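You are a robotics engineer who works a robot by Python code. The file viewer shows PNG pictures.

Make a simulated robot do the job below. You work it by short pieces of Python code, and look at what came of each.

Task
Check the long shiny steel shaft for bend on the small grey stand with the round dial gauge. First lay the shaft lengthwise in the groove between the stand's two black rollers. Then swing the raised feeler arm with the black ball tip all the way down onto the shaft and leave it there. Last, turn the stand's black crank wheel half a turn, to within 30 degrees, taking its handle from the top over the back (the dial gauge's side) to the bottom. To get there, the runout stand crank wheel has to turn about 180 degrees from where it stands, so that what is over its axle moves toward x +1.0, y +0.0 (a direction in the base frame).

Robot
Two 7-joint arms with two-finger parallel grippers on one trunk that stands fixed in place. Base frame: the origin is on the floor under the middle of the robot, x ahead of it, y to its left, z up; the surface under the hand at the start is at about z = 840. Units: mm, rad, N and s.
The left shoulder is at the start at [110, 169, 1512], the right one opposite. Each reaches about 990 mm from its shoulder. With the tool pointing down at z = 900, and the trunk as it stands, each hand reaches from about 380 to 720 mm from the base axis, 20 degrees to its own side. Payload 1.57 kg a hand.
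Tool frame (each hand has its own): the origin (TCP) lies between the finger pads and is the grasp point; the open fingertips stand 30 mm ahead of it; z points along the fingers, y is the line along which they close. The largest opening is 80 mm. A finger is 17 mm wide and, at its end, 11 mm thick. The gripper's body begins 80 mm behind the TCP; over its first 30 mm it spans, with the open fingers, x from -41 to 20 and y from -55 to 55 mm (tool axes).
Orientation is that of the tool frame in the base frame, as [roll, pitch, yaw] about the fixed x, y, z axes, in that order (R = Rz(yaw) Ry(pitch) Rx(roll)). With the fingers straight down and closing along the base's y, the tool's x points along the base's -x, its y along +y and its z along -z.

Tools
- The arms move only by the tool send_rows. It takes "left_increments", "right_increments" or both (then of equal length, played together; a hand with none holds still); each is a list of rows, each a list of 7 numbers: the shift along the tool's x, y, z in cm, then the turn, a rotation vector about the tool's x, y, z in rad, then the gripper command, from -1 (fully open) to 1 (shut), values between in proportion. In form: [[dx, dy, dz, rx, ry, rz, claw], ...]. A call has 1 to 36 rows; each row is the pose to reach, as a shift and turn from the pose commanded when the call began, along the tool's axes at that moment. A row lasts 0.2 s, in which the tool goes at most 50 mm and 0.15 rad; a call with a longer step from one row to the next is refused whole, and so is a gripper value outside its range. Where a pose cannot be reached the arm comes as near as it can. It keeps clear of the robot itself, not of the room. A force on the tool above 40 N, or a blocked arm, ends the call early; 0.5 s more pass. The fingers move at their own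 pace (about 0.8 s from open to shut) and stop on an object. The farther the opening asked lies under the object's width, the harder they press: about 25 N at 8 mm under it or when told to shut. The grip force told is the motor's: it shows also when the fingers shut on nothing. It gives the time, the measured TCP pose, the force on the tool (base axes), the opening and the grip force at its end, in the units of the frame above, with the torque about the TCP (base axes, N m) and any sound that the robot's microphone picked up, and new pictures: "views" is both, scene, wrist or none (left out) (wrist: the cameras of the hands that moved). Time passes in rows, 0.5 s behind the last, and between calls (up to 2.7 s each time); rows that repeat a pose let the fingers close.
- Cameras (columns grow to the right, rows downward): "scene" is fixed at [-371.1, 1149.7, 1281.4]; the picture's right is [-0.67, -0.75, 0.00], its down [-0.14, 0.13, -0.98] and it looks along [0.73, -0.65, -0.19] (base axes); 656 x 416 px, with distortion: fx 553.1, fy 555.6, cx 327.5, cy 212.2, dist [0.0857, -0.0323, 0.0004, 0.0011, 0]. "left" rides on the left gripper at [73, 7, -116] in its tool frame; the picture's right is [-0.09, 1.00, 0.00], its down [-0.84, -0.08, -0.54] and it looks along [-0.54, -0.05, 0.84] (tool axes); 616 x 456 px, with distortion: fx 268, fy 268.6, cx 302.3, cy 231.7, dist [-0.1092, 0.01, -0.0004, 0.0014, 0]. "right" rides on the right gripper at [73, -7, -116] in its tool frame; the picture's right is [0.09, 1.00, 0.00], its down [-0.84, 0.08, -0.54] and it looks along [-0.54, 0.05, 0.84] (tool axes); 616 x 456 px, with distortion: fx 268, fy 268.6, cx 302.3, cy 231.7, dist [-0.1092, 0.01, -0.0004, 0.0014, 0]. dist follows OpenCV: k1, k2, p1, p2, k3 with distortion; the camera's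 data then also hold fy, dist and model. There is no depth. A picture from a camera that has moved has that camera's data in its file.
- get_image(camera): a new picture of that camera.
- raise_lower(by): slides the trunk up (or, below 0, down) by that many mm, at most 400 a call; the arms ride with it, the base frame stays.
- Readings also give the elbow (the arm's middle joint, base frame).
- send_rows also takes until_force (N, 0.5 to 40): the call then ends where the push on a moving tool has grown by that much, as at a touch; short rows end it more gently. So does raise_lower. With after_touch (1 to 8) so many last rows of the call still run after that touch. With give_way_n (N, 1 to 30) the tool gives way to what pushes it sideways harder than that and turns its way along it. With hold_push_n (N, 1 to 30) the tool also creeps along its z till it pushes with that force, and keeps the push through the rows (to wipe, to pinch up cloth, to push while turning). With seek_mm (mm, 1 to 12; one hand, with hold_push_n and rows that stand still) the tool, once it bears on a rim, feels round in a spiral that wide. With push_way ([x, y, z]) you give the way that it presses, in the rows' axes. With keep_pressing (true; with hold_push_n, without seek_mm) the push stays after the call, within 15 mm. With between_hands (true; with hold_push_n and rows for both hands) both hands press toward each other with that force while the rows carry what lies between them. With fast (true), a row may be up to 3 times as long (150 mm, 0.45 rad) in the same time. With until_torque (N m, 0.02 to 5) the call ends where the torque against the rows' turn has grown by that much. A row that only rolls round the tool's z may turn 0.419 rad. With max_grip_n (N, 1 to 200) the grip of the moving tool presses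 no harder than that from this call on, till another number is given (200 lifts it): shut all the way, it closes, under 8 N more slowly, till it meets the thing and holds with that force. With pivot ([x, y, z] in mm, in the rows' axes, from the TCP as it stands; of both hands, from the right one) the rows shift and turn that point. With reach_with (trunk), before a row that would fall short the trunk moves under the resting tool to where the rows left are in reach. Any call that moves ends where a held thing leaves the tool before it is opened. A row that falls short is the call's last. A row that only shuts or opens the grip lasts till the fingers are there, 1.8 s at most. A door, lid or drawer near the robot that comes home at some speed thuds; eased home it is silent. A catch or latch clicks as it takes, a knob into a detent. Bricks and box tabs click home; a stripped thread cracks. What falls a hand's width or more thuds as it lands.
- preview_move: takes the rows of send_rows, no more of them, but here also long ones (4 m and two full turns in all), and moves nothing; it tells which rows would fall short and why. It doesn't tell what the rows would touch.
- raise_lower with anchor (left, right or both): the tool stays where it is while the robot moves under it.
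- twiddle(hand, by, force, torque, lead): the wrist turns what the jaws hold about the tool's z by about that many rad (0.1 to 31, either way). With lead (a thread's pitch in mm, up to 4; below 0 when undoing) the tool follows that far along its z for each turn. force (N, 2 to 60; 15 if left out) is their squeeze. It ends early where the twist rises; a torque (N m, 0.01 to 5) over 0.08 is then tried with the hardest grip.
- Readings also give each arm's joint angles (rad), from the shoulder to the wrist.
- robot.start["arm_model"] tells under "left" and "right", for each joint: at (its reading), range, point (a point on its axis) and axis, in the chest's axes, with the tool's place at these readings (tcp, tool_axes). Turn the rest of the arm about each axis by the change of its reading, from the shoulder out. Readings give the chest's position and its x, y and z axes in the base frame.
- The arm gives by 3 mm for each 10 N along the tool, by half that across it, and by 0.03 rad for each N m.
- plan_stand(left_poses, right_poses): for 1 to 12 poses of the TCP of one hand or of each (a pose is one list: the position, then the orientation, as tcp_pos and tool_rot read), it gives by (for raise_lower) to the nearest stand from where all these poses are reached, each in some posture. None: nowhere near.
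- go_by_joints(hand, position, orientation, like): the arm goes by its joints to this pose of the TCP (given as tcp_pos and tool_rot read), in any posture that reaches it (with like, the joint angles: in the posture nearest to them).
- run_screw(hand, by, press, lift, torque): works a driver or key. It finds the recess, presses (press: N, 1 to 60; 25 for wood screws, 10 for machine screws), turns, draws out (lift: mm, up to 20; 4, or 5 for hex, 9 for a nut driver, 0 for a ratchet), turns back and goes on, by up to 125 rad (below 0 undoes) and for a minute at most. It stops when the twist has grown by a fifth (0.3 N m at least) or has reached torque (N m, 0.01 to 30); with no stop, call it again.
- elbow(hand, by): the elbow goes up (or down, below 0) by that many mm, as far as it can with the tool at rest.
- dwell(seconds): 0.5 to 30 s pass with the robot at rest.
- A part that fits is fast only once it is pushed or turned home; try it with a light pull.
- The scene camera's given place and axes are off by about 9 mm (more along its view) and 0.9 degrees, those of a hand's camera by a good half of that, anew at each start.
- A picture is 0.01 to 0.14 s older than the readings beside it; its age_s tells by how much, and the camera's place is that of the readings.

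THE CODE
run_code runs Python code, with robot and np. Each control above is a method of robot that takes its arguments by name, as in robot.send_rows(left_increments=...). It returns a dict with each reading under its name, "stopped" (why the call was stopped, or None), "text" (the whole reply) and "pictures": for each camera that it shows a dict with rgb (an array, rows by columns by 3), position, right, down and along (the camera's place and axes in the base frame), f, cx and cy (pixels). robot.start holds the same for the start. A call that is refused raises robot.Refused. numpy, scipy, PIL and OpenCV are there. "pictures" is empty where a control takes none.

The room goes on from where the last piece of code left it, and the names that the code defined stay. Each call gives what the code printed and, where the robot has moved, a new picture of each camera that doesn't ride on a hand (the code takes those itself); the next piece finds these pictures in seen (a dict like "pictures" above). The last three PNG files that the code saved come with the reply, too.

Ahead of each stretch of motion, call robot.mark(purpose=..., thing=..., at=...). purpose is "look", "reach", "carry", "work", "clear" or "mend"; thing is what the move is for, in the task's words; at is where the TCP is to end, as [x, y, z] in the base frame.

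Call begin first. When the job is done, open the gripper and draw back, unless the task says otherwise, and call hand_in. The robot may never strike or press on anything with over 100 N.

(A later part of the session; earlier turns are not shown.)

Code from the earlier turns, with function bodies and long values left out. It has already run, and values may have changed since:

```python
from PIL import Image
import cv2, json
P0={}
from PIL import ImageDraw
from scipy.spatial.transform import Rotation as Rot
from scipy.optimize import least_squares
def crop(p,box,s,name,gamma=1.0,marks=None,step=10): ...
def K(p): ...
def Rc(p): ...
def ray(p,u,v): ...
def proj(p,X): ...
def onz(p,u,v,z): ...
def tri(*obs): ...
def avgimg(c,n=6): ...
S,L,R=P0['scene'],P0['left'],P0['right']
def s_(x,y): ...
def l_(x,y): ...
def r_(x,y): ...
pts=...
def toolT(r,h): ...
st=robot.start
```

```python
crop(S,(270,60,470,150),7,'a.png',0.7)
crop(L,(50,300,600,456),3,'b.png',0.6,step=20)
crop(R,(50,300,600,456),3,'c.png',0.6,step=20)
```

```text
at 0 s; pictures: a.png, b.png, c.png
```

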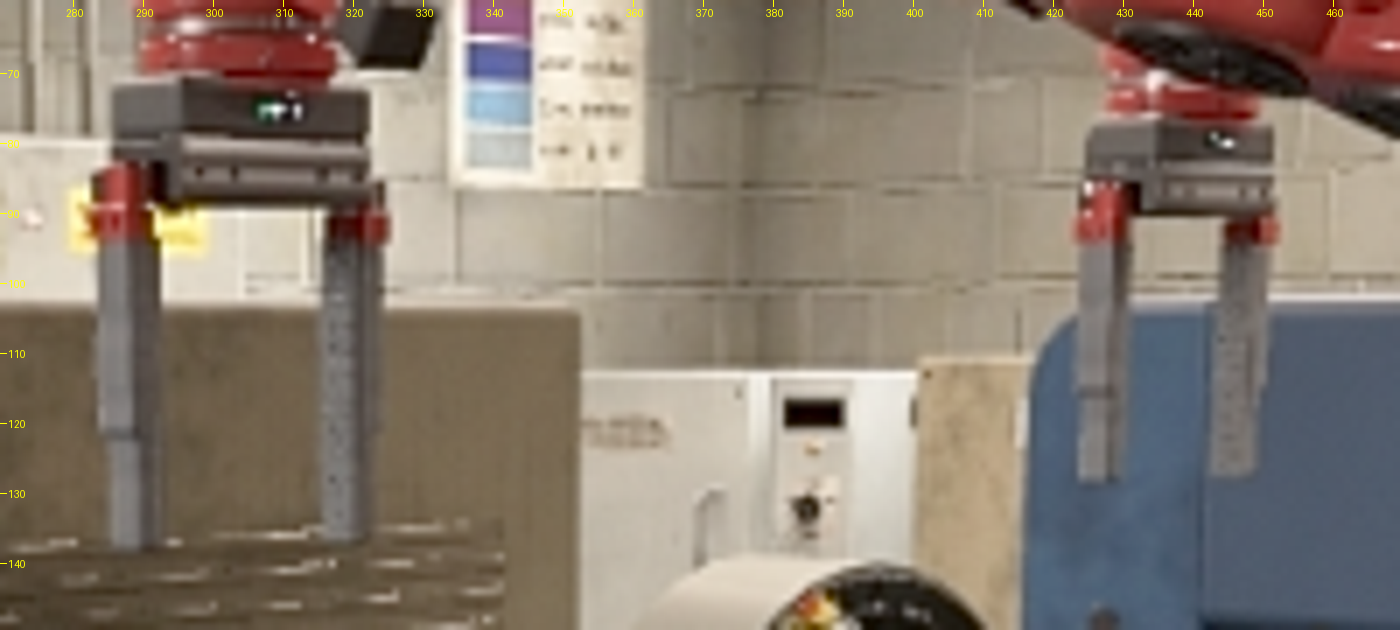

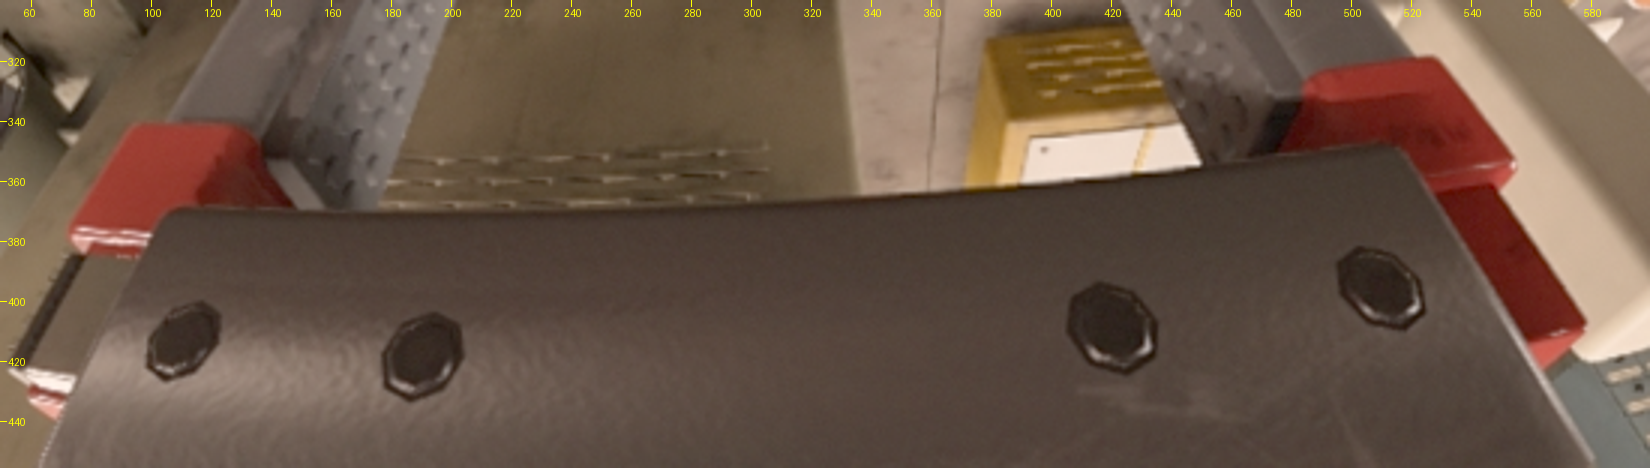

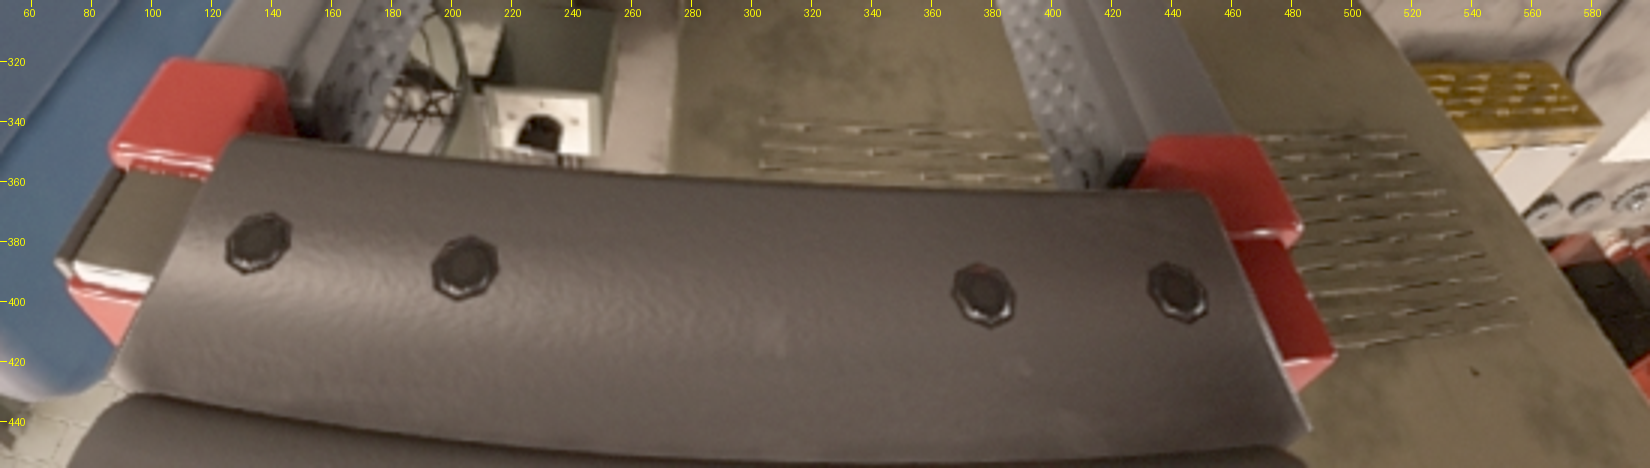

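```python
S['cam']='scene';L['cam']='left';R['cam']='right'
def cv(p,box,s): return lambda x,y:(p,box[0]+x/s-.5,box[1]+y/s-.5)
s2=cv(S,(135,290),8); l2=cv(L,(395,0),7)
pts.update({'key1':[s2(815,313),l2(424,254)],'key2':[s2(882,347),l2(440,112)],'key3':[s2(412,436),l2(840,266)],'key4':[s2(478,478),l2(864,131)],
 'shaft endL':[s2(134,450),l2(1059,372)],'shaft endR':[s2(964,152),l2(96,485)],
 'shaft shL':[s2(228,416),l2(982,375)],'shaft shR':[s2(903,176),l2(205,470)],
 'blue screw':[l_(197,777),(R,266,225.8)],'blue corner':[l_(278,815),(R,279.6,236.6)],
 'box FL':[(L,326,278.6),(S,211,258.5)],
})
# known points
known=[]
l3=cv(L,(140,160),4); r3=cv(R,(140,160),4)
tL,RL=toolT(st,'left'); tR,RR=toolT(st,'right')
for f,t,Rm,px in((l3,tL,RL,[(358,113),(381,216),(947,68),(944,180)]),(r3,tR,RR,[(358,135),(361,232),(896,182),(872,272)])):
    for q,u in zip([(8.5,-40,30),(-8.5,-40,30),(8.5,40,30),(-8.5,40,30)],px):
        known.append((t+Rm@np.array(q),f(*u),1.0))
s3=cv(S,(270,60),7)
known+=[(tL+RL@np.array([0,45.5,30]),s3(134,549),0.7),(tL+RL@np.array([0,-45.5,30]),s3(347,541),0.7),(tR+RR@np.array([0,45.5,30]),s3(1102,481),0.7),(tR+RR@np.array([0,-45.5,30]),s3(1234,475),0.7)]
l4=cv(L,(50,300),3); r4=cv(R,(50,300),3)
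screws=[(l4(183,340),r4(258,242)),(l4(423,356),r4(464,268)),(l4(1112,327),r4(983,294)),(l4(1380,287),r4(1178,292))]
cams=['scene','left','right']
def corr(p,c):
    q=dict(p); R0=Rc(p); R1=Rot.from_rotvec(c[:3]).as_matrix()@R0
    q['right'],q['down'],q['along']=R1; q['position']=np.array(p['position'])+R0.T@c[3:]; return q
def fproj(p,c,X):
    R0=Rc(p); v=c[0]@(R0@(X-p['position'])-c[1]); x,y=v[0]/v[2],v[1]/v[2]; k1,k2,p1,p2,k3=p['dist']; r=x*x+y*y; g=1+k1*r+k2*r*r
    return np.array([p['f']*(x*g+2*p1*x*y+p2*(r+2*x*x))+p['cx'],p['fy']*(y*g+p1*(r+2*y*y)+2*p2*x*y)+p['cy']])
def BA(extra=None,verbose=True):
    global CAL,W
    names=list(pts); x0=np.concatenate([np.zeros(18),[25,-80,45,22]]+[tri(*pts[k])[0] for k in names])
    def res(x,show=False):
        C={c:(Rot.from_rotvec(x[6*i:6*i+3]).as_matrix(),x[6*i+3:6*i+6]) for i,c in enumerate(cams)}
        out=[x[:18]/np.array([.012]*3+[7,7,12]+([.008]*3+[4,4,7])*2)]
        for X,(p,u,v),sg in known:
            e=fproj(p,C[p['cam']],X)-[u,v]; out.append(e/sg)
            if show: print('known',p['cam'],e.round(1))
        sx,sz,a,b=x[18:22]
        for y,ob in zip([-a,-b,b,a],screws):
            for (p,u,v),(t,Rm) in zip(ob,((tL,RL),(tR,RR))):
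                e=fproj(p,C[p['cam']],t+Rm@np.array([sx,y,sz]))-[u,v]; out.append(e/1.5)
                if show: print('screw',e.round(1))
        Wd={k:x[22+3*i:25+3*i] for i,k in enumerate(names)}
        for k in names:
            es=[fproj(p,C[p['cam']],Wd[k])-[u,v] for p,u,v in pts[k]]
            out+= [e/0.6 for e in es]
            if show: print(k,Wd[k].round(1),[e.round(1).tolist() for e in es])
        if extra: out.append(np.array(extra(Wd)))
        return np.concatenate(out)
    s=least_squares(res,x0,loss='soft_l1',f_scale=2.0,x_scale='jac')
    x=s.x; res(x,verbose)
    CAL={c:x[6*i:6*i+6] for i,c in enumerate(cams)}; W={k:x[22+3*i:25+3*i] for i,k in enumerate(names)}
    for c in cams: print(c,np.degrees(CAL[c][:3]).round(2),CAL[c][3:].round(1))
    print(x[18:22])
BA()
```

```text
known left [-0.2  0. ]
known left [0.6 1.4]
known left [ 0.5 -0.7]
known left [-0.6 -0.3]
known right [ 0.3 -0.4]
known right [0.8 0.4]
known right [-0.6 -1. ]
known right [-0.2  0.5]
known scene [0.  0.1]
known scene [-0.4 -0.2]
known scene [ 0.2 -0.2]
known scene [ 0.1 -0.3]
screw [ 0.2 -0.5]
screw [-0.4  0.6]
screw [-0.2 -0.6]
screw [0.2 0.1]
screw [-0.1  0.2]
screw [ 0.2 -0. ]
screw [0.2 0.6]
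screw [-0.3 -0.4]
base front left [644.7 260.  865.5] [[-0.2, 0.5], [-0.4, 0.2], [0.4, -0.1]]
base back left [825.9 259.6 870.8] [[0.4, -0.7], [0.9, 0.0], [-0.5, -0.3]]
base front right [645.2 -73.9 865.3] [[0.0, -0.0], [0.0, 0.0]]
dial [ 777.    21.8 1038.2] [[0.2, 0.7], [-0.2, -0.0], [0.2, 0.3]]
ball [ 859.6   92.  1064.3] [[0.3, 0.4], [0.1, 0.2]]
tip [ 822.3   91.  1044.6] [[-0.0, -0.1], [-0.0, -0.0]]
stopL front top [693.6 224.9 937.2] [[0.3, 0.5], [-0.1, 0.1], [0.2, 0.2]]
stopL back top [730.1 224.9 938.5] [[0.3, 0.3], [0.0, 0.1], [0.1, 0.1]]
stopR back top [730.7 -42.7 937.3] [[0.0, 0.2], [-0.0, 0.3], [0.1, -0.2]]
stopR front top [692.3 -44.3 938.2] [[0.1, 0.0], [0.0, 0.0]]
handle end [ 691.5 -169.8  956. ] [[0.2, -0.3], [0.3, 0.3], [-0.0, -0.3]]
hub [ 691.9 -101.6  908.4] [[-0.0, 1.0], [-0.6, -0.2], [0.2, 0.5]]
frontrollerL inner [690.7 133.4 915.3] [[-1.5, -1.2], [0.0, -0.8], [-0.6, -0.0]]
frontrollerR inner [691.2  49.2 915.1] [[-0.7, -1.0], [0.2, -0.5], [-0.4, -0.1]]
backrollerL inner [728.4 133.4 915.5] [[-0.0, -0.2], [-0.0, 0.2]]
backrollerR inner [728.6  49.3 914.8] [[-0.2, -0.5], [0.2, 0.2], [-0.2, -0.6]]
plateL front top [673.5 183.2 911.2] [[0.3, 0.5], [-0.2, 0.1], [0.3, 0.3]]
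plateL back top [750.2 183.9 912.9] [[0.0, 0.1], [0.0, -0.1]]
plateR front top [673.4  -1.8 909.6] [[-0.0, -0.2], [-0.0, 0.2]]
plateR back top [749.9  -2.2 909. ] [[0.1, 0.7], [0.0, -0.7]]
key1 [542.8 579.6 844.6] [[0.3, 0.1], [0.2, 0.2]]
key2 [512.6 579.7 844.9] [[0.2, 0.1], [0.1, 0.1]]
key3 [542.8 689.6 845.3] [[0.6, 0.3], [0.4, 0.4]]
key4 [512.3 689.8 845.3] [[0.2, 0.1], [0.2, 0.1]]
shaft endL [563.3 749.3 854.7] [[-0.3, -0.2], [-0.3, -0.2]]
shaft endR [591.9 500.1 853.3] [[0.4, 0.1], [0.2, 0.2]]
shaft shL [565.1 726.1 855.3] [[-0.4, -0.3], [-0.3, -0.3]]
shaft shR [588.5 524.8 854.5] [[-0.7, -0.2], [-0.4, -0.3]]
blue screw [ 880.7 -278.9  898.4] [[0.0, 0.0], [0.0, -0.0]]
blue corner [ 907.6 -250.1  894.3] [[-0.0, -0.3], [-0.0, 0.2]]
box FL [1045.8  346.1  846.2] [[-0.1, -0.1], [-0.1, -0.1]]
scene [-0.29 -0.12 -0.36] [ 0.5  1.1 -0.9]
left [ 0.22 -0.63  0.09] [-0.7  1.3 14.5]
right [-0.63 -0.14  0.1 ] [ 4.  -3.6 -0.5]
[ 15.43277641 -85.90107161  35.43857335  19.43270152]
at 0 s; pictures: none, as the robot has not moved
```

```python
def extra(W):
    o=[]
    for g,sg in ((['base front left','base back left','base front right'],1.0),(['stopL front top','stopL back top','stopR back top','stopR front top'],.7),
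      (['frontrollerL inner','frontrollerR inner','backrollerL inner','backrollerR inner','hub'],2),(['plateL front top','plateL back top','plateR front top','plateR back top'],.7),
      (['key1','key2','key3','key4'],.5),(['shaft endL','shaft endR','shaft shL','shaft shR'],1)):
        z=np.array([W[k][2] for k in g]); o+=list((z-z.mean())/sg)
    o.append((W['box FL'][2]-(W['key1'][2]-5))/3)
    return o
BA(extra,False)
for k in W: print(k,W[k].round(1))
def C(p): return corr(p,CAL[p['cam']])
Sc,Lc,Rcc=C(S),C(L),C(R)
def T(*obs): return tri(*[(C(p),u,v) for p,u,v in obs])
print('pivot cheekL top',T(s_(445,447),r_(772,612)))
print('pivot cheekR top',T(s_(527,433),l_(748,645)))
print('arm bottom',s_(490,470))
def ony(ob,y):
    o,d=ray(C(ob[0]),ob[1],ob[2]); return (o+d*(y-o[1])/d[1]).round(1)
def Z(ob,z): return onz(C(ob[0]),ob[1],ob[2],z).round(1)
for q in [(492,470),(397,153),(371,146),(420,218),(445,213),(338,146),(404,146)]: print(q,ony(s_(*q),91))
print('wheel', [ony(l_(*q),-101) for q in [(262,227),(305,496),(177,345),(388,400)]],[ony(s_(*q),-101) for q in [(1042,428),(1072,684),(955,540),(1160,580)]])
print('granite', T((S,223.8,282),(L,424,127)), Z((S,223.8,305.5),840),Z((S,88,342),840))
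print('blue', Z((R,291,87),895),Z((R,279.6,236.6),895))
```

```text
scene [-0.08 -0.16 -0.07] [ 0.3 -3.8 -3. ]
left [-0.05 -0.53  0.12] [-0.6  2.  14.7]
right [-0.93 -0.06  0.1 ] [ 4.1 -2.7 -0.3]
[ 14.9681588  -85.95974764  35.35026672  19.38547517]
base front left [643.  259.1 865.7]
base back left [825.4 259.  867.2]
base front right [643.1 -74.2 866.1]
dial [ 776.3   21.1 1037.4]
ball [ 859.2   91.5 1062.7]
tip [ 821.7   90.5 1043.2]
stopL front top [692.4 224.2 936.8]
stopL back top [729.1 224.3 937.1]
stopR back top [729.3 -43.4 937. ]
stopR front top [691.2 -44.7 937.2]
handle end [ 690.1 -170.5  956.2]
hub [ 690.1 -102.2  909.8]
frontrollerL inner [689.5 132.6 914.3]
frontrollerR inner [689.9  48.4 914.4]
backrollerL inner [727.2 132.6 914.3]
backrollerR inner [727.3  48.4 914. ]
plateL front top [672.3 182.5 910.2]
plateL back top [749.3 183.3 910.4]
plateR front top [671.8  -2.6 910. ]
plateR back top [748.2  -3.  909.8]
key1 [541.  579.1 844.6]
key2 [510.8 579.3 844.6]
key3 [541.1 689.4 844.6]
key4 [510.6 689.7 844.6]
shaft endL [561.7 749.2 853.8]
shaft endR [590.1 499.5 853.3]
shaft shL [563.5 726.  854.1]
shaft shR [586.9 524.5 853.8]
blue screw [ 878.8 -279.6  897.8]
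blue corner [ 905.8 -250.9  893.5]
box FL [1046.2  345.1  841.8]
pivot cheekL top (array([796.9, 110.2, 961.9]), [array([0.4, 0.3]), array([0.4, 0.6])])
pivot cheekR top (array([795.8,  72.4, 963. ]), [array([0., 0.]), array([-0.1, -0. ])])
arm bottom ({'position': array([-371.1, 1149.7, 1281.4]), 'right': array([-0.6653, -0.7466,  0.    ]), 'down': array([-0.1409,  0.1256, -0.982 ]), 'along': array([ 0.7331, -0.6534, -0.1888]), 'f': 553.1, 'cx': 327.5, 'cy': 212.2, 'fy': 555.6, 'dist': array([ 0.0857, -0.0323,  0.0004,  0.0011,  0.    ]), 'model': 'radial', 'age_s': 0.08, 'rgb': array([[[176, 145, 103],
        [160, 128,  86],
        [155, 124,  82],
        ...,
        [ 86,  56,  47],
        [ 82,  56,  47],
        [ 87,  64,  54]],

       [[160, 128,  85],
        [165, 132,  89],
        [174, 142,  98],
        ...,
        [ 72,  41,  35],
        [ 61,  33,  26],
        [ 60,  35,  27]],

       [[179, 144, 100],
        [177, 143,  98],
        [178, 145,  99],
        ...,
        [ 45,  18,  13],
        [ 45,  20,  15],
        [ 46,  22,  16]],

       ...,

       [[ 44,  34,  29],
        [ 45,  36,  31],
        [ 42,  34,  28],
        ...,
        [204, 202, 197],
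        [ 46,  44,  39],
        [ 46,  43,  39]],

       [[ 50,  41,  34],
        [ 47,  38,  31],
        [ 44,  35,  29],
        ...,
        [ 52,  50,  44],
        [ 57,  55,  49],
        [163, 160, 154]],

       [[ 49,  41,  34],
        [ 49,  40,  33],
        [ 52,  43,  35],
        ...,
        [ 33,  30,  24],
        [ 28,  27,  19],
        [ 40,  39,  31]]], shape=(416, 656, 3), dtype=uint8), 'cam': 'scene'}, 330.75, 223.25)
(492, 470) [794.2  91.  952.1]
(397, 153) [ 846.3   91.  1062.6]
(371, 146) [ 861.    91.  1063.7]
(420, 218) [ 833.6   91.  1040. ]
(445, 213) [ 819.8   91.  1043.4]
(338, 146) [ 879.9   91.  1061.8]
(404, 146) [ 842.4   91.  1065.6]
wheel [array([ 643.2, -101. ,  896.3]), array([ 734.2, -101. ,  932.9]), array([ 666.7, -101. ,  954.5]), array([ 721.2, -101. ,  872.4])] [array([ 698.2, -101. ,  956.1]), array([ 680.6, -101. ,  860.8]), array([ 740.5, -101. ,  906. ]), array([ 640.1, -101. ,  908. ])]
granite (array([679.4, 520.6, 895.2]), [array([0.8, 0.4]), array([0.9, 0.7])]) [683.  522.4 840. ] [689.6 816.4 840. ]
blue [ 621.  -248.1  895. ] [ 904.  -250.9  895. ]
at 0 s; pictures: none, as the robot has not moved
```

```python
def Rdown(yaw,pitch=0):
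    # yaw: extra turn about base z from the start orientation; pitch>0: fingers lean to +x
    return Rot.from_euler('y',-pitch).as_matrix()@Rot.from_euler('z',yaw).as_matrix()@np.diag([-1.,1,-1])
def pose(p,Rm): return [float(v) for v in p]+[float(v) for v in Rot.from_matrix(Rm).as_euler('xyz')]
d=np.radians
for sg in (1,-1):
    lp=[pose([576,625,873],Rdown(d(sg*90+6.5))),pose([576,625,1000],Rdown(d(sg*90+6.5))),pose([708,90,956],Rdown(d(sg*90))),pose([708,90,1030],Rdown(d(sg*90)))]
    print(sg,robot.plan_stand(left_poses=lp)['text'])
    rp=[pose([690,-150,975],Rdown(d(sg*90))),pose([734,-150,930],Rdown(d(sg*90))),pose([690,-150,885],Rdown(d(sg*90)))]
    print(sg,robot.plan_stand(right_poses=rp)['text'])
for pt in (0,15,30):
    fp=[pose([860,91,1080],Rdown(0,d(pt))),pose([860,91,1130],Rdown(0,d(pt))),pose([797,91,1100],Rdown(0,d(pt))),pose([674,91,990],Rdown(0,d(pt)))]
    print(pt,robot.plan_stand(left_poses=fp)['text'])
print('press head',T((S,475,103),(R,19,389)), T((S,475,151),(R,83,146)), T((S,441,217),(R,192,184)))
print('red knob',ony((S,538,146),-450))
crop(S,(400,90,570,260),6,'a.png',0.7)
```

```text
1 by: None
1 by: None
-1 by: None
-1 by: None
0 by: None
15 by: None
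30 by: None
press head (array([ 633.3, -308.9, 1317.3]), [array([-10.1,  -8.5]), array([ -26.5, -160. ])]) (array([ 664.4, -424.9, 1139.6]), [array([-0.2,  0.1]), array([-0.6, -0.6])]) (array([ 792.8, -423.2,  903. ]), [array([-1.6, -0.3]), array([-1.8, -2.6])])
red knob [ 464.8 -450.  1164. ]
at 0 s; pictures: scene, a.png
```

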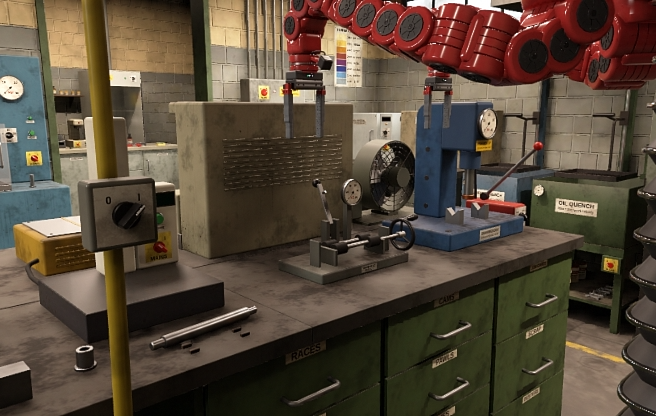

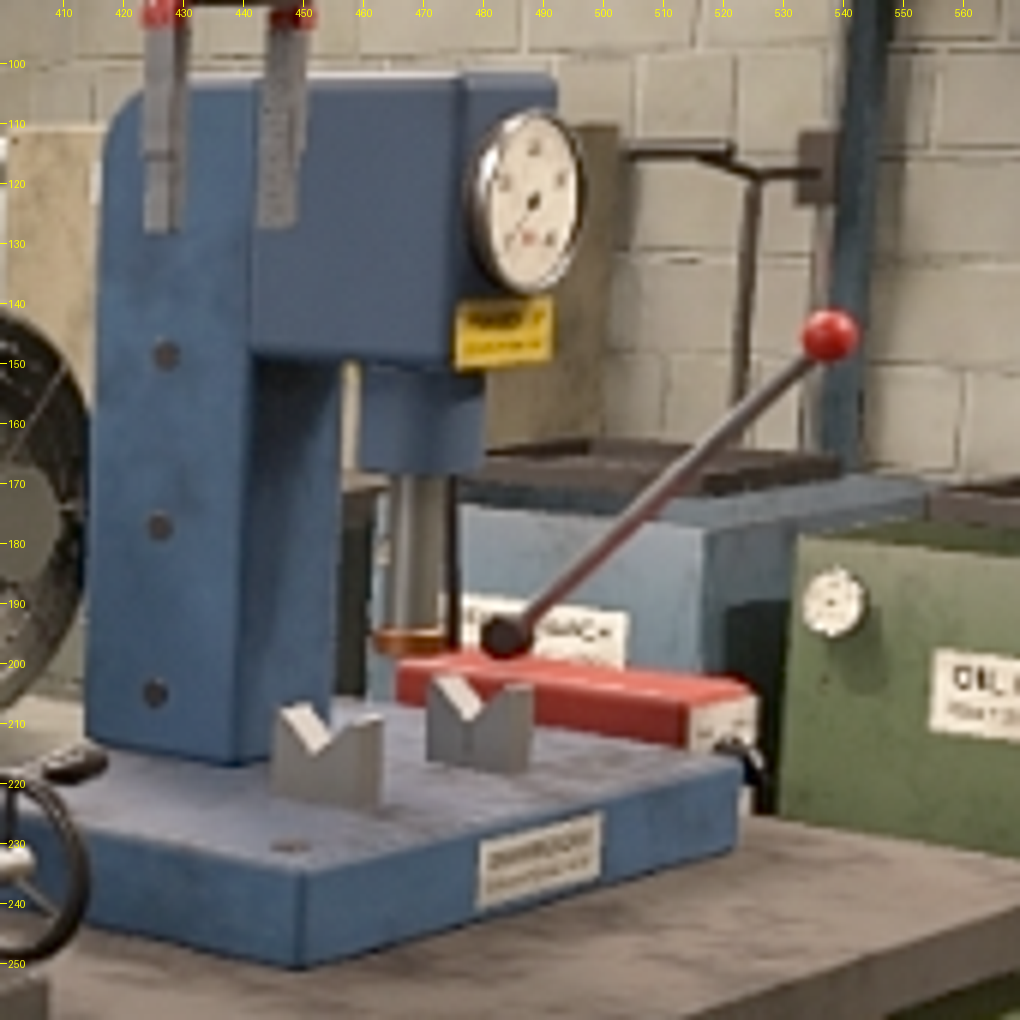

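```python
for p,Rm in (([638.9,317.6,1244.1],Rdown(0)),([600,250,950],Rdown(0)),([576,625,873],Rdown(0)),([576,625,873],Rdown(d(96))),([708,90,956],Rdown(d(90))),([708,90,956],Rdown(0)),([860,91,1080],Rdown(0)),([860,91,1080],Rdown(0,d(30)))):
    r=robot.plan_stand(left_poses=[pose(p,Rm)]); print(np.round(pose(p,Rm),2),r)
AM=st['arm_model']
def FK(h,q,chest=None,allp=False):
    m=AM[h]; Rm=np.eye(3); t=np.zeros(3); P=[]
    for i in range(7):
        p=np.array(m['point'][i]); P.append(Rm@p+t)
        Ri=Rot.from_rotvec(np.array(m['axis'][i])*(q[i]-m['at'][i])).as_matrix()
        t=t+Rm@(p-Ri@p); Rm=Rm@Ri
    cp=np.array(st['chest position']) if chest is None else np.array(chest); CA=np.array(st['chest axes']).T
    pos=cp+CA@(Rm@np.array(m['tcp'])+t); Ro=CA@Rm@np.array(m['tool_axes']).T
    return (pos,Ro,[cp+CA@p for p in P]) if allp else (pos,Ro)
print(FK('left',st['left_joint angles']))
def IK(h,p,Rm,dz=0,q0=None):
    m=AM[h]; rg=np.array(m['range']); q0=np.clip(m['at'] if q0 is None else q0,rg[:,0]+1e-3,rg[:,1]-1e-3)
    ch=np.array(st['chest position'])+[0,0,dz]
    def f(q):
        a,b=FK(h,q,ch); return np.concatenate([a-p,300*Rot.from_matrix(b@Rm.T).as_rotvec(),0.5*(q-q0)])
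    s=least_squares(f,q0,bounds=(rg[:,0],rg[:,1])); return s.x,np.linalg.norm(s.fun[:6])
for p,Rm in (([576,625,873],Rdown(d(96))),([708,90,956],Rdown(d(90))),([860,91,1080],Rdown(0)),([860,91,1080],Rdown(0,d(30)))):
    for dz in (0,-100,-200,-300):
        q,e=IK('left',np.array(p),Rm,dz); print(p,dz,q.round(2),round(e,1))
```

```text
[ 638.9   317.6  1244.1     3.14    0.      3.14] {'stopped': None, 'text': 'by: 0.0', 'by': 0.0, 'pictures': {}}
[600.   250.   950.     3.14   0.     3.14] {'stopped': None, 'text': 'by: 0.0', 'by': 0.0, 'pictures': {}}
[576.   625.   873.     3.14   0.     3.14] {'stopped': None, 'text': 'by: None', 'by': None, 'pictures': {}}
[576.   625.   873.     3.14   0.    -1.47] {'stopped': None, 'text': 'by: None', 'by': None, 'pictures': {}}
[708.    90.   956.     3.14   0.    -1.57] {'stopped': None, 'text': 'by: -200.0', 'by': -200.0, 'pictures': {}}
[708.    90.   956.     3.14   0.     3.14] {'stopped': None, 'text': 'by: -200.0', 'by': -200.0, 'pictures': {}}
[ 860.     91.   1080.      3.14    0.      3.14] {'stopped': None, 'text': 'by: None', 'by': None, 'pictures': {}}
[8.60e+02 9.10e+01 1.08e+03 3.14e+00 5.20e-01 3.14e+00] {'stopped': None, 'text': 'by: None', 'by': None, 'pictures': {}}
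(array([ 635.27964772,  315.58786806, 1246.67585496]), array([[-1.00001548e+00,  2.21745150e-04,  3.67822879e-03],
       [ 2.23870167e-04,  9.99999526e-01,  1.00294148e-03],
       [-3.67799520e-03,  1.00432881e-03, -1.00001505e+00]]))
[576, 625, 873] 0 [ 0.92  0.33 -0.07  0.15 -0.07 -0.49  0.87] 82.1
[576, 625, 873] -100 [ 0.92  0.39 -0.07  0.15 -0.06 -0.56  0.88] 49.4
[576, 625, 873] -200 [ 0.92  0.45 -0.07  0.15 -0.03 -0.63  0.89] 31.0
[576, 625, 873] -300 [ 0.92  0.51 -0.07  0.14 -0.   -0.68  0.9 ] 27.5
[708, 90, 956] 0 [ 0.01  0.37 -0.07  0.15 -0.06 -0.56  1.68] 15.4
[708, 90, 956] -100 [ 0.21  0.41 -0.24  0.19 -0.18 -0.67  1.74] 0.0
[708, 90, 956] -200 [ 0.34  0.51 -0.31  0.13 -0.03 -0.68  1.85] 0.0
[708, 90, 956] -300 [ 0.01  0.61 -0.07  0.06  0.04 -0.68  1.71] 3.3
[860, 91, 1080] 0 [ 0.04  0.45 -0.07  0.15 -0.03 -0.58  0.09] 113.4
[860, 91, 1080] -100 [ 0.04  0.51 -0.07  0.15 -0.01 -0.64  0.1 ] 110.5
[860, 91, 1080] -200 [ 0.04  0.56 -0.07  0.15  0.02 -0.68  0.11] 120.6
[860, 91, 1080] -300 [ 0.04  0.63 -0.06  0.12  0.05 -0.68  0.11] 144.3
[860, 91, 1080] 0 [ 0.02  0.43 -0.08  0.15 -0.1  -0.44  0.11] 32.1
[860, 91, 1080] -100 [ 0.02  0.49 -0.08  0.15 -0.08 -0.51  0.11] 24.0
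[860, 91, 1080] -200 [ 0.02  0.55 -0.08  0.15 -0.05 -0.56  0.11] 31.4
[860, 91, 1080] -300 [ 0.03  0.61 -0.07  0.15 -0.03 -0.6   0.11] 52.7
at 0 s; pictures: scene
```

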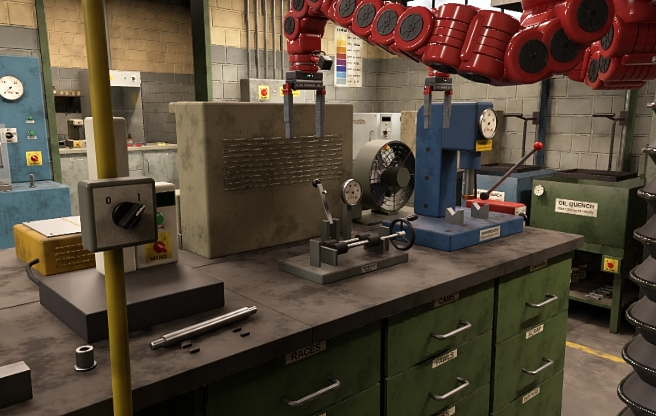

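```python
def Rg(yaw,alpha=0,beta=0,head=0):
    # alpha: fingers lean +x ; beta: fingers lean +y ; head: turn of it all about base z
    return Rot.from_euler('z',d(head)).as_matrix()@Rot.from_euler('y',-d(alpha)).as_matrix()@Rot.from_euler('x',d(beta)).as_matrix()@Rdown(d(yaw))
def margin(h,p,Rm,dz):
    sh=np.array([110,169 if h=='left' else -169,0]); u=np.array(p)-sh; u[2]=0; u/=np.linalg.norm(u)
    q,e=IK(h,np.array(p),Rm,dz)
    if e>1: return -round(e),q.round(2)
    q2,e2=IK(h,np.array(p)+100*u,Rm,dz,q); return round(100-e2),q.round(2)
for dz in (-130,-170,-210):
    print('dz',dz)
    for a,b in ((0,15),(0,20),(3,18),(5,15),(0,25)):
        Rm=Rg(90,a,b,6.5); print(' grasp',a,b,margin('left',np.array([575.6,624.6,852.5])-21*Rm[:,2],Rm,dz),margin('left',np.array([575.6,624.6,852.5])-110*Rm[:,2],Rm,dz))
    for a,b in ((0,20),(5,20),(10,20)):
        Rm=Rg(90,a,b); print(' place',a,b,margin('left',np.array([708.5,90.5,935])-21*Rm[:,2],Rm,dz),margin('left',np.array([700,90.5,990])-21*Rm[:,2],Rm,dz))
    for a in (40,50,60):
        Rm=Rg(0,a); print(' feeler',a,[margin('left',np.array(p)-18*Rm[:,2],Rm,dz) for p in ([859,91,1063],[674,91,975])])
    for a in (10,20):
        Rm=Rg(90,a); print(' crank',a,[margin('right',np.array(p)-18*Rm[:,2],Rm,dz) for p in ([690,-150,956],[735,-150,911],[690,-150,867])])
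print(Rg(90).round(2))
```

```text
dz -130
 grasp 0 15 (-16, array([ 0.83,  0.4 , -0.09,  0.14, -0.29, -0.53,  0.98])) (27, array([ 0.8 ,  0.4 , -0.1 ,  0.25, -0.34, -0.68,  0.9 ]))
 grasp 0 20 (-10, array([ 0.8 ,  0.39, -0.1 ,  0.14, -0.37, -0.52,  1.02])) (37, array([ 0.77,  0.52, -0.11, -0.01, -0.33, -0.46,  1.18]))
 grasp 3 18 (-4, array([ 0.82,  0.39, -0.09,  0.14, -0.31, -0.51,  1.01])) (44, array([ 0.78,  0.53, -0.09, -0.04, -0.26, -0.42,  1.15]))
 grasp 5 15 (-3, array([ 0.85,  0.4 , -0.09,  0.15, -0.23, -0.52,  0.98])) (45, array([ 0.82,  0.54, -0.09, -0.04, -0.18, -0.42,  1.09]))
 grasp 0 25 (-5, array([ 0.76,  0.39, -0.1 ,  0.14, -0.47, -0.5 ,  1.08])) (45, array([ 0.47,  0.36,  0.08,  0.3 , -0.34, -0.68,  0.88]))
 place 0 20 (-6, array([-0.13,  0.45, -0.11,  0.14, -0.41, -0.66,  1.76])) (24, array([ 0.06,  0.5 , -0.25,  0.11, -0.4 , -0.68,  1.84]))
 place 5 20 (28, array([ 0.07,  0.41, -0.28,  0.19, -0.6 , -0.68,  1.79])) (39, array([ 0.27,  0.48, -0.42,  0.12, -0.5 , -0.68,  1.94]))
 place 10 20 (43, array([ 0.14,  0.37, -0.38,  0.23, -0.8 , -0.68,  1.74])) (54, array([ 0.38,  0.44, -0.53,  0.15, -0.68, -0.68,  1.95]))
 feeler 40 [(24, array([ 0.32,  0.5 , -0.32,  0.13, -0.24, -0.46,  0.28])), (-18, array([ 0.46,  0.65, -0.63, -0.24, -0.41, -0.1 ,  1.23]))]
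 feeler 50 [(47, array([ 0.54,  0.47, -0.51,  0.12, -0.49, -0.39,  0.43])), (100, array([ 0.49,  0.6 , -0.48, -0.29,  0.73,  0.11, -0.26]))]
 feeler 60 [(65, array([ 0.37,  0.33, -0.46,  0.33, -0.63, -0.44, -0.05])), (100, array([ 0.58,  0.54, -0.54, -0.28,  0.72,  0.21, -0.3 ]))]
 crank 10 [(83, array([ 0.75,  0.53, -0.55,  0.02, -0.04, -0.5 , -1.21])), (41, array([ 0.47,  0.47, -0.36,  0.07, -0.15, -0.51, -1.35])), (70, array([ 0.61,  0.46, -0.46, -0.01, -0.21, -0.42, -1.23]))]
 crank 20 [(100, array([ 0.82,  0.58, -0.63, -0.05,  0.01, -0.37, -1.12])), (71, array([ 0.63,  0.49, -0.48, -0.01, -0.21, -0.39, -1.2 ])), (100, array([ 0.67,  0.48, -0.54, -0.08, -0.31, -0.3 , -1.03]))]
dz -170
 grasp 0 15 (-8, array([ 0.83,  0.42, -0.09,  0.14, -0.28, -0.56,  0.97])) (30, array([ 0.91,  0.53, -0.17,  0.03, -0.23, -0.54,  1.1 ]))
 grasp 0 20 (-1, array([ 0.8 ,  0.42, -0.1 ,  0.14, -0.37, -0.55,  1.01])) (40, array([ 0.92,  0.55, -0.22, -0.01, -0.3 , -0.49,  1.22]))
 grasp 3 18 (22, array([ 0.8 ,  0.38, -0.08,  0.22, -0.31, -0.6 ,  0.93])) (47, array([ 0.92,  0.56, -0.19, -0.04, -0.23, -0.45,  1.19]))
 grasp 5 15 (23, array([ 0.84,  0.38, -0.09,  0.23, -0.26, -0.61,  0.91])) (48, array([ 0.92,  0.57, -0.16, -0.05, -0.15, -0.44,  1.12]))
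 grasp 0 25 (23, array([ 0.71,  0.38, -0.07,  0.21, -0.45, -0.58,  0.95])) (49, array([ 0.98,  0.55, -0.31, -0.03, -0.39, -0.47,  1.37]))
 place 0 20 (-3, array([-0.13,  0.47, -0.11,  0.13, -0.41, -0.68,  1.74])) (24, array([ 0.  ,  0.54, -0.2 ,  0.08, -0.34, -0.68,  1.83]))
 place 5 20 (32, array([ 0.18,  0.46, -0.36,  0.14, -0.54, -0.68,  1.88])) (39, array([ 0.27,  0.53, -0.4 ,  0.09, -0.37, -0.68,  1.97]))
 place 10 20 (46, array([ 0.3 ,  0.42, -0.47,  0.17, -0.72, -0.68,  1.88])) (54, array([ 0.41,  0.51, -0.52,  0.12, -0.47, -0.68,  2.03]))
 feeler 40 [(24, array([ 0.3 ,  0.53, -0.3 ,  0.13, -0.18, -0.49,  0.27])), (-25, array([ 0.37,  0.65, -0.63, -0.28, -0.88, -0.08,  1.77]))]
 feeler 50 [(48, array([ 0.54,  0.53, -0.5 ,  0.1 , -0.37, -0.4 ,  0.46])), (-59, array([ 0.4 ,  0.65, -0.63, -0.25, -0.74, -0.11,  1.59]))]
 feeler 60 [(68, array([ 0.66,  0.46, -0.63,  0.12, -0.7 , -0.35,  0.55])), (100, array([ 0.61,  0.63, -0.62, -0.29,  0.8 ,  0.15, -0.15]))]
 crank 10 [(84, array([ 0.79,  0.56, -0.57,  0.04,  0.04, -0.54, -1.2 ])), (45, array([ 0.52,  0.5 , -0.39,  0.07, -0.1 , -0.54, -1.33])), (77, array([ 0.68,  0.49, -0.51, -0.  , -0.13, -0.45, -1.21]))]
 crank 20 [(100, array([ 0.84,  0.64, -0.63, -0.04,  0.19, -0.39, -1.17])), (76, array([ 0.68,  0.52, -0.52,  0.  , -0.12, -0.42, -1.2 ])), (100, array([ 0.76,  0.52, -0.6 , -0.06, -0.18, -0.34, -1.07]))]
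dz -210
 grasp 0 15 (-2, array([ 0.83,  0.45, -0.09,  0.14, -0.27, -0.59,  0.96])) (30, array([ 0.95,  0.56, -0.2 ,  0.04, -0.2 , -0.57,  1.1 ]))
 grasp 0 20 (23, array([ 0.77,  0.41, -0.09,  0.22, -0.39, -0.63,  0.9 ])) (41, array([ 0.98,  0.57, -0.26, -0.  , -0.25, -0.52,  1.21]))
 grasp 3 18 (28, array([ 0.75,  0.5 , -0.04,  0.03, -0.25, -0.47,  1.03])) (48, array([ 0.98,  0.59, -0.24, -0.03, -0.18, -0.48,  1.19]))
 grasp 5 15 (29, array([ 0.81,  0.5 , -0.06,  0.03, -0.18, -0.47,  1.01])) (49, array([ 0.98,  0.6 , -0.2 , -0.04, -0.11, -0.47,  1.12]))
 grasp 0 25 (30, array([ 0.71,  0.38, -0.07,  0.25, -0.47, -0.64,  0.88])) (51, array([ 1.03,  0.58, -0.34, -0.02, -0.33, -0.5 ,  1.34]))
 place 0 20 (-3, array([-0.13,  0.51, -0.1 ,  0.1 , -0.38, -0.68,  1.75])) (-3, array([-0.15,  0.57, -0.08,  0.06, -0.35, -0.68,  1.75]))
 place 5 20 (33, array([ 0.2 ,  0.51, -0.36,  0.11, -0.42, -0.68,  1.92])) (37, array([ 0.21,  0.58, -0.35,  0.07, -0.28, -0.68,  1.95]))
 place 10 20 (47, array([ 0.35,  0.48, -0.49,  0.13, -0.54, -0.68,  1.98])) (52, array([ 0.38,  0.57, -0.48,  0.09, -0.31, -0.68,  2.04]))
 feeler 40 [(21, array([ 0.23,  0.56, -0.24,  0.14, -0.13, -0.52,  0.23])), (-29, array([-1.08,  0.65,  0.62, -0.27, -2.26, -0.07,  1.93]))]
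 feeler 50 [(46, array([ 0.52,  0.56, -0.47,  0.1 , -0.26, -0.42,  0.44])), (-68, array([ 0.33,  0.65, -0.63, -0.28, -1.07, -0.12,  1.98]))]
 feeler 60 [(68, array([ 0.67,  0.51, -0.62,  0.12, -0.56, -0.37,  0.54])), (-27, array([ 0.54,  0.65, -0.57, -0.3 ,  0.75,  0.15, -0.11]))]
 crank 10 [(84, array([ 0.82,  0.58, -0.58,  0.07,  0.11, -0.59, -1.19])), (47, array([ 0.55,  0.52, -0.41,  0.08, -0.05, -0.57, -1.32])), (82, array([ 0.73,  0.53, -0.55,  0.01, -0.05, -0.49, -1.21]))]
 crank 20 [(-10, array([ 0.89,  0.65, -0.63,  0.01,  0.22, -0.47, -1.17])), (79, array([ 0.73,  0.55, -0.55,  0.02, -0.04, -0.46, -1.2 ])), (100, array([ 0.82,  0.57, -0.63, -0.05, -0.03, -0.37, -1.1 ]))]
[[-0. -1.  0.]
 [-1.  0.  0.]
 [ 0.  0. -1.]]
at 0 s; pictures: none, as the robot has not moved
```

```python
def gp(p,Rm,k): return pose(np.array(p)-k*Rm[:,2],Rm)
for a,b in ((0,15),(3,15),(3,18),(0,20),(3,22)):
    Rm=Rg(-90,a,b,6.5); print('grasp',a,b,robot.plan_stand(left_poses=[gp([575.6,624.6,852.5],Rm,21),gp([575.6,624.6,852.5],Rm,110)])['by'])
for a,b in ((3,18),(6,18),(10,18)):
    Rm=Rg(-90,a,b); print('place',a,b,robot.plan_stand(left_poses=[gp([708.5,90.5,935],Rm,21),gp([700,90.5,1000],Rm,21)])['by'])
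for a in (35,40,45,50):
    print('ball',a,robot.plan_stand(left_poses=[gp([859,91,1063],Rg(0,a),18)])['by'])
for a in (10,20,30):
    print('ball end',a,robot.plan_stand(left_poses=[gp([674,91,975],Rg(0,a),18)])['by'],margin('left',gp([674,91,975],Rg(0,a),18)[:3],Rg(0,a),-200))
def onx(ob,x):
    o,dd=ray(C(ob[0]),ob[1],ob[2]); return (o+dd*(x-o[0])/dd[0]).round(1)
print('dial bottom',ony(s_(660,324),21),'top',ony(s_(665,112),21), T(s_(660,324),r_(625,593)),T(s_(665,112),r_(735,724)))
print('dial sides',onx(r_(808,712),778),onx(r_(540,630),778),onx(l_(612,715),778),onx(l_(345,775),778))
```

```text
grasp 0 15 -300.0
grasp 3 15 -300.0
grasp 3 18 -300.0
grasp 0 20 -300.0
grasp 3 22 -300.0
place 3 18 -200.0
place 6 18 -200.0
place 10 18 -200.0
ball 35 -200.0
ball 40 -200.0
ball 45 -100.0
ball 50 -100.0
ball end 10 0.0 (90, array([ 0.74,  0.63, -0.59,  0.04,  0.21, -0.56,  0.48]))
ball end 20 0.0 (-21, array([ 0.78,  0.65, -0.63,  0.02,  0.2 , -0.49,  0.52]))
ball end 30 0.0 (-50, array([ 0.73,  0.65, -0.63, -0.02,  0.11, -0.4 ,  0.56]))
dial bottom [778.9  21.  999.5] top [ 777.2   21.  1078.2] (array([776.1,  22.9, 999.6]), [array([0.3, 0.2]), array([0.2, 0.4])]) (array([ 776.5,   19.3, 1076.4]), [array([0.6, 0.6]), array([0.9, 1.5])])
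dial sides [ 778.    52.2 1060.4] [ 778.   -17.8 1025.1] [ 778.    63.2 1030. ] [ 778.   -17.4 1052.4]
at 0 s; pictures: scene
```

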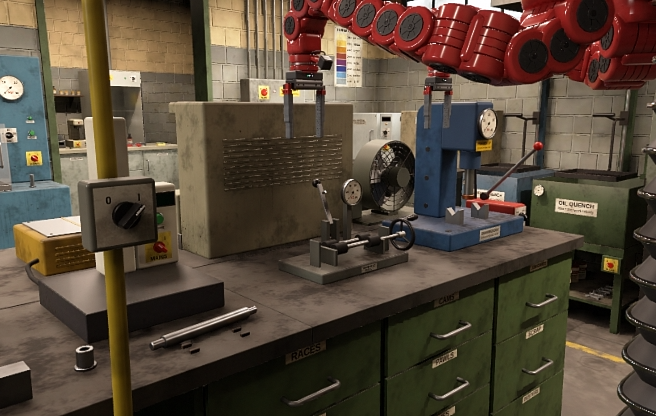

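```python
from scipy.spatial.transform import Slerp
from scipy.interpolate import CubicSpline,PchipInterpolator
CMD={h:toolT(st,h) for h in('left','right')}
def claw(w): return float(np.clip(1-w/40.,-1,1))
def rows(h,poses):
    t,Rm=CMD[h]
    return [[*(Rm.T@(np.array(p)-t)/10).tolist(),*Rot.from_matrix(Rm.T@Q).as_rotvec().tolist(),claw(w)] for p,Q,w in poses]
def ease(n): 
    u=np.arange(1,n+1)/n; return u*u*(3-2*u)
def bez(P,u):
    P=[np.array(p,float) for p in P]
    while len(P)>1: P=[(1-u)*a+u*b for a,b in zip(P[:-1],P[1:])]
    return P[0]
def path(h,ctrl,Q,w,n,w0=None,rs=(0,1)):
    t,Rm=CMD[h]; sl=Slerp([0,1],Rot.from_matrix([Rm,Q]))
    return [(bez([t]+list(ctrl),u),sl(np.clip((u-rs[0])/(rs[1]-rs[0]),0,1)).as_matrix(),w if w0 is None else w0+(w-w0)*u) for u in ease(n)]
def steps(h,ps):
    a=[CMD[h]]+[p[:2] for p in ps]
    return round(max(np.linalg.norm(x[0]-y[0]) for x,y in zip(a[:-1],a[1:])),1),round(max(Rot.from_matrix(x[1].T@y[1]).magnitude() for x,y in zip(a[:-1],a[1:])),3)
def prev(h,ps): print(steps(h,ps),robot.preview_move(**{h+'_increments':rows(h,ps)})['text'])
def go(h,ps,**kw):
    global last
    r=robot.send_rows(**{h+'_increments':rows(h,ps)},**kw); last=r
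    if r['stopped'] is None: CMD[h]=(np.array(ps[-1][0]),ps[-1][1])
    else: CMD[h]=toolT(r,h)
    t,Rm=toolT(r,h)
    print(r['text']); print('err',(t-ps[-1][0]).round(1),np.degrees(Rot.from_matrix(Rm@ps[-1][1].T).as_rotvec()).round(2)); return r
def snap(c):
    p=robot.get_image(camera=c)['pictures'][c]; p['cam']=c; return p
def full(p,name,g=0.75,marks=None): crop(p,(0,0,p['rgb'].shape[1],p['rgb'].shape[0]),2,name,g,marks,step=50)
shc=np.array([575.6,624.6,852.5]); Qg=Rg(-90,3,18,6.5)
prev('left',[(shc-110*Qg[:,2],Qg,50),(shc-21*Qg[:,2],Qg,50)])
for dz in (-200,-230,-260): print(dz,margin('left',shc-21*Qg[:,2],Qg,dz),margin('left',shc-110*Qg[:,2],Qg,dz),margin('left',[700,84,1020],Rg(-90,7,18),dz))
```

```text
(np.float64(401.2), 1.476) left hand would fall short: row 2 (row 2: the arm can't take that pose from this posture; short by 55.0 mm and 0.0 rad; the last pose is in reach with the trunk moved by -100.0 mm; with reach_with the robot looks for a place from which the rows are in reach)
Traceback (most recent call last):
  File "code12", line 33, in <module>
    for dz in (-200,-230,-260): print(dz,margin('left',shc-21*Qg[:,2],Qg,dz),margin('left',shc-110*Qg[:,2],Qg,dz),margin('left',[700,84,1020],Rg(-90,7,18),dz))
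                                                                                                                  ~~~~~~^^^^^^^^^^^^^^^^^^^^^^^^^^^^^^^^^^^^^^
  File "code10", line 5, in margin
    sh=np.array([110,169 if h=='left' else -169,0]); u=np.array(p)-sh; u[2]=0; u/=np.linalg.norm(u)
                                                                               ^^^^^^^^^^^^^^^^^^^^
numpy._core._exceptions._UFuncOutputCastingError: Cannot cast ufunc 'divide' output from dtype('float64') to dtype('int64') with casting rule 'same_kind'
at 0 s; pictures: scene
```

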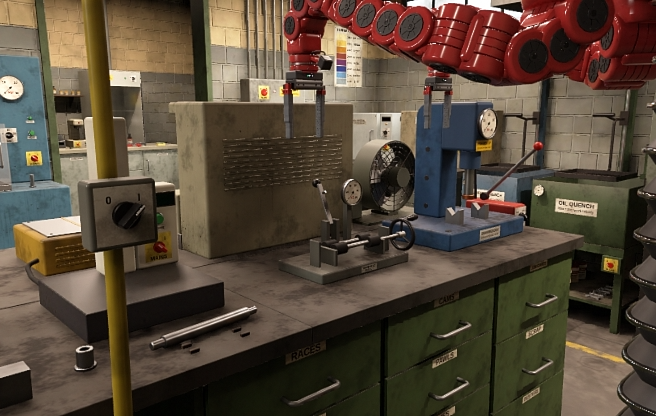

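```python
robot.mark(purpose='reach',thing='long shiny steel shaft',at=(shc-21*Qg[:,2]).round().tolist())
r=robot.raise_lower(by=-200); print(r['text']); last=r
CMD={h:toolT(r,h) for h in('left','right')}
L1,R1,S1=snap('left'),snap('right'),snap('scene'); r1=r
full(L1,'a.png'); full(R1,'b.png')
ps=path('left',[[600,480,1050],shc-120*Qg[:,2]],Qg,52,16,w0=80)
prev('left',ps+[(shc-21*Qg[:,2],Qg,50)])
```

```text
time_s: 3.1
left_tcp_pos: [638.4, 316.7, 1045.6]
left_tool_rot: [3.14, -0.003, 3.141]
left_wrist_force: [-0.6, 0.3, 0.7]
left_wrist_torque: [0.0, 0.0, 0.02]
left_width: 79.8
left_gripper_force: 0.0
left_joint angles: [1.086, 0.632, -0.506, 0.086, 0.316, -0.689, 0.058]
left_elbow: [445.1, 327.7, 1264.6]
right_tcp_pos: [675.0, -231.0, 1051.3]
right_tool_rot: [3.14, -0.003, -3.141]
right_wrist_force: [0.1, -0.3, 0.8]
right_wrist_torque: [-0.01, 0.01, 0.02]
right_width: 80.0
right_gripper_force: 0.1
right_joint angles: [0.775, 0.634, -0.417, 0.072, 0.276, -0.688, 0.164]
right_elbow: [481.6, -262.8, 1271.8]
trunk travel left (down, up): [-625.0, 265.0]
chest position: [4.7, -0.0, 1225.9]
chest axes: [[1.0, 0.0, -0.0033], [0.0, 1.0, -0.0002], [0.0033, 0.0002, 1.0]]
(np.float64(99.0), 0.138) every row is in reach
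at 3 s; pictures: scene, a.png, b.png
```

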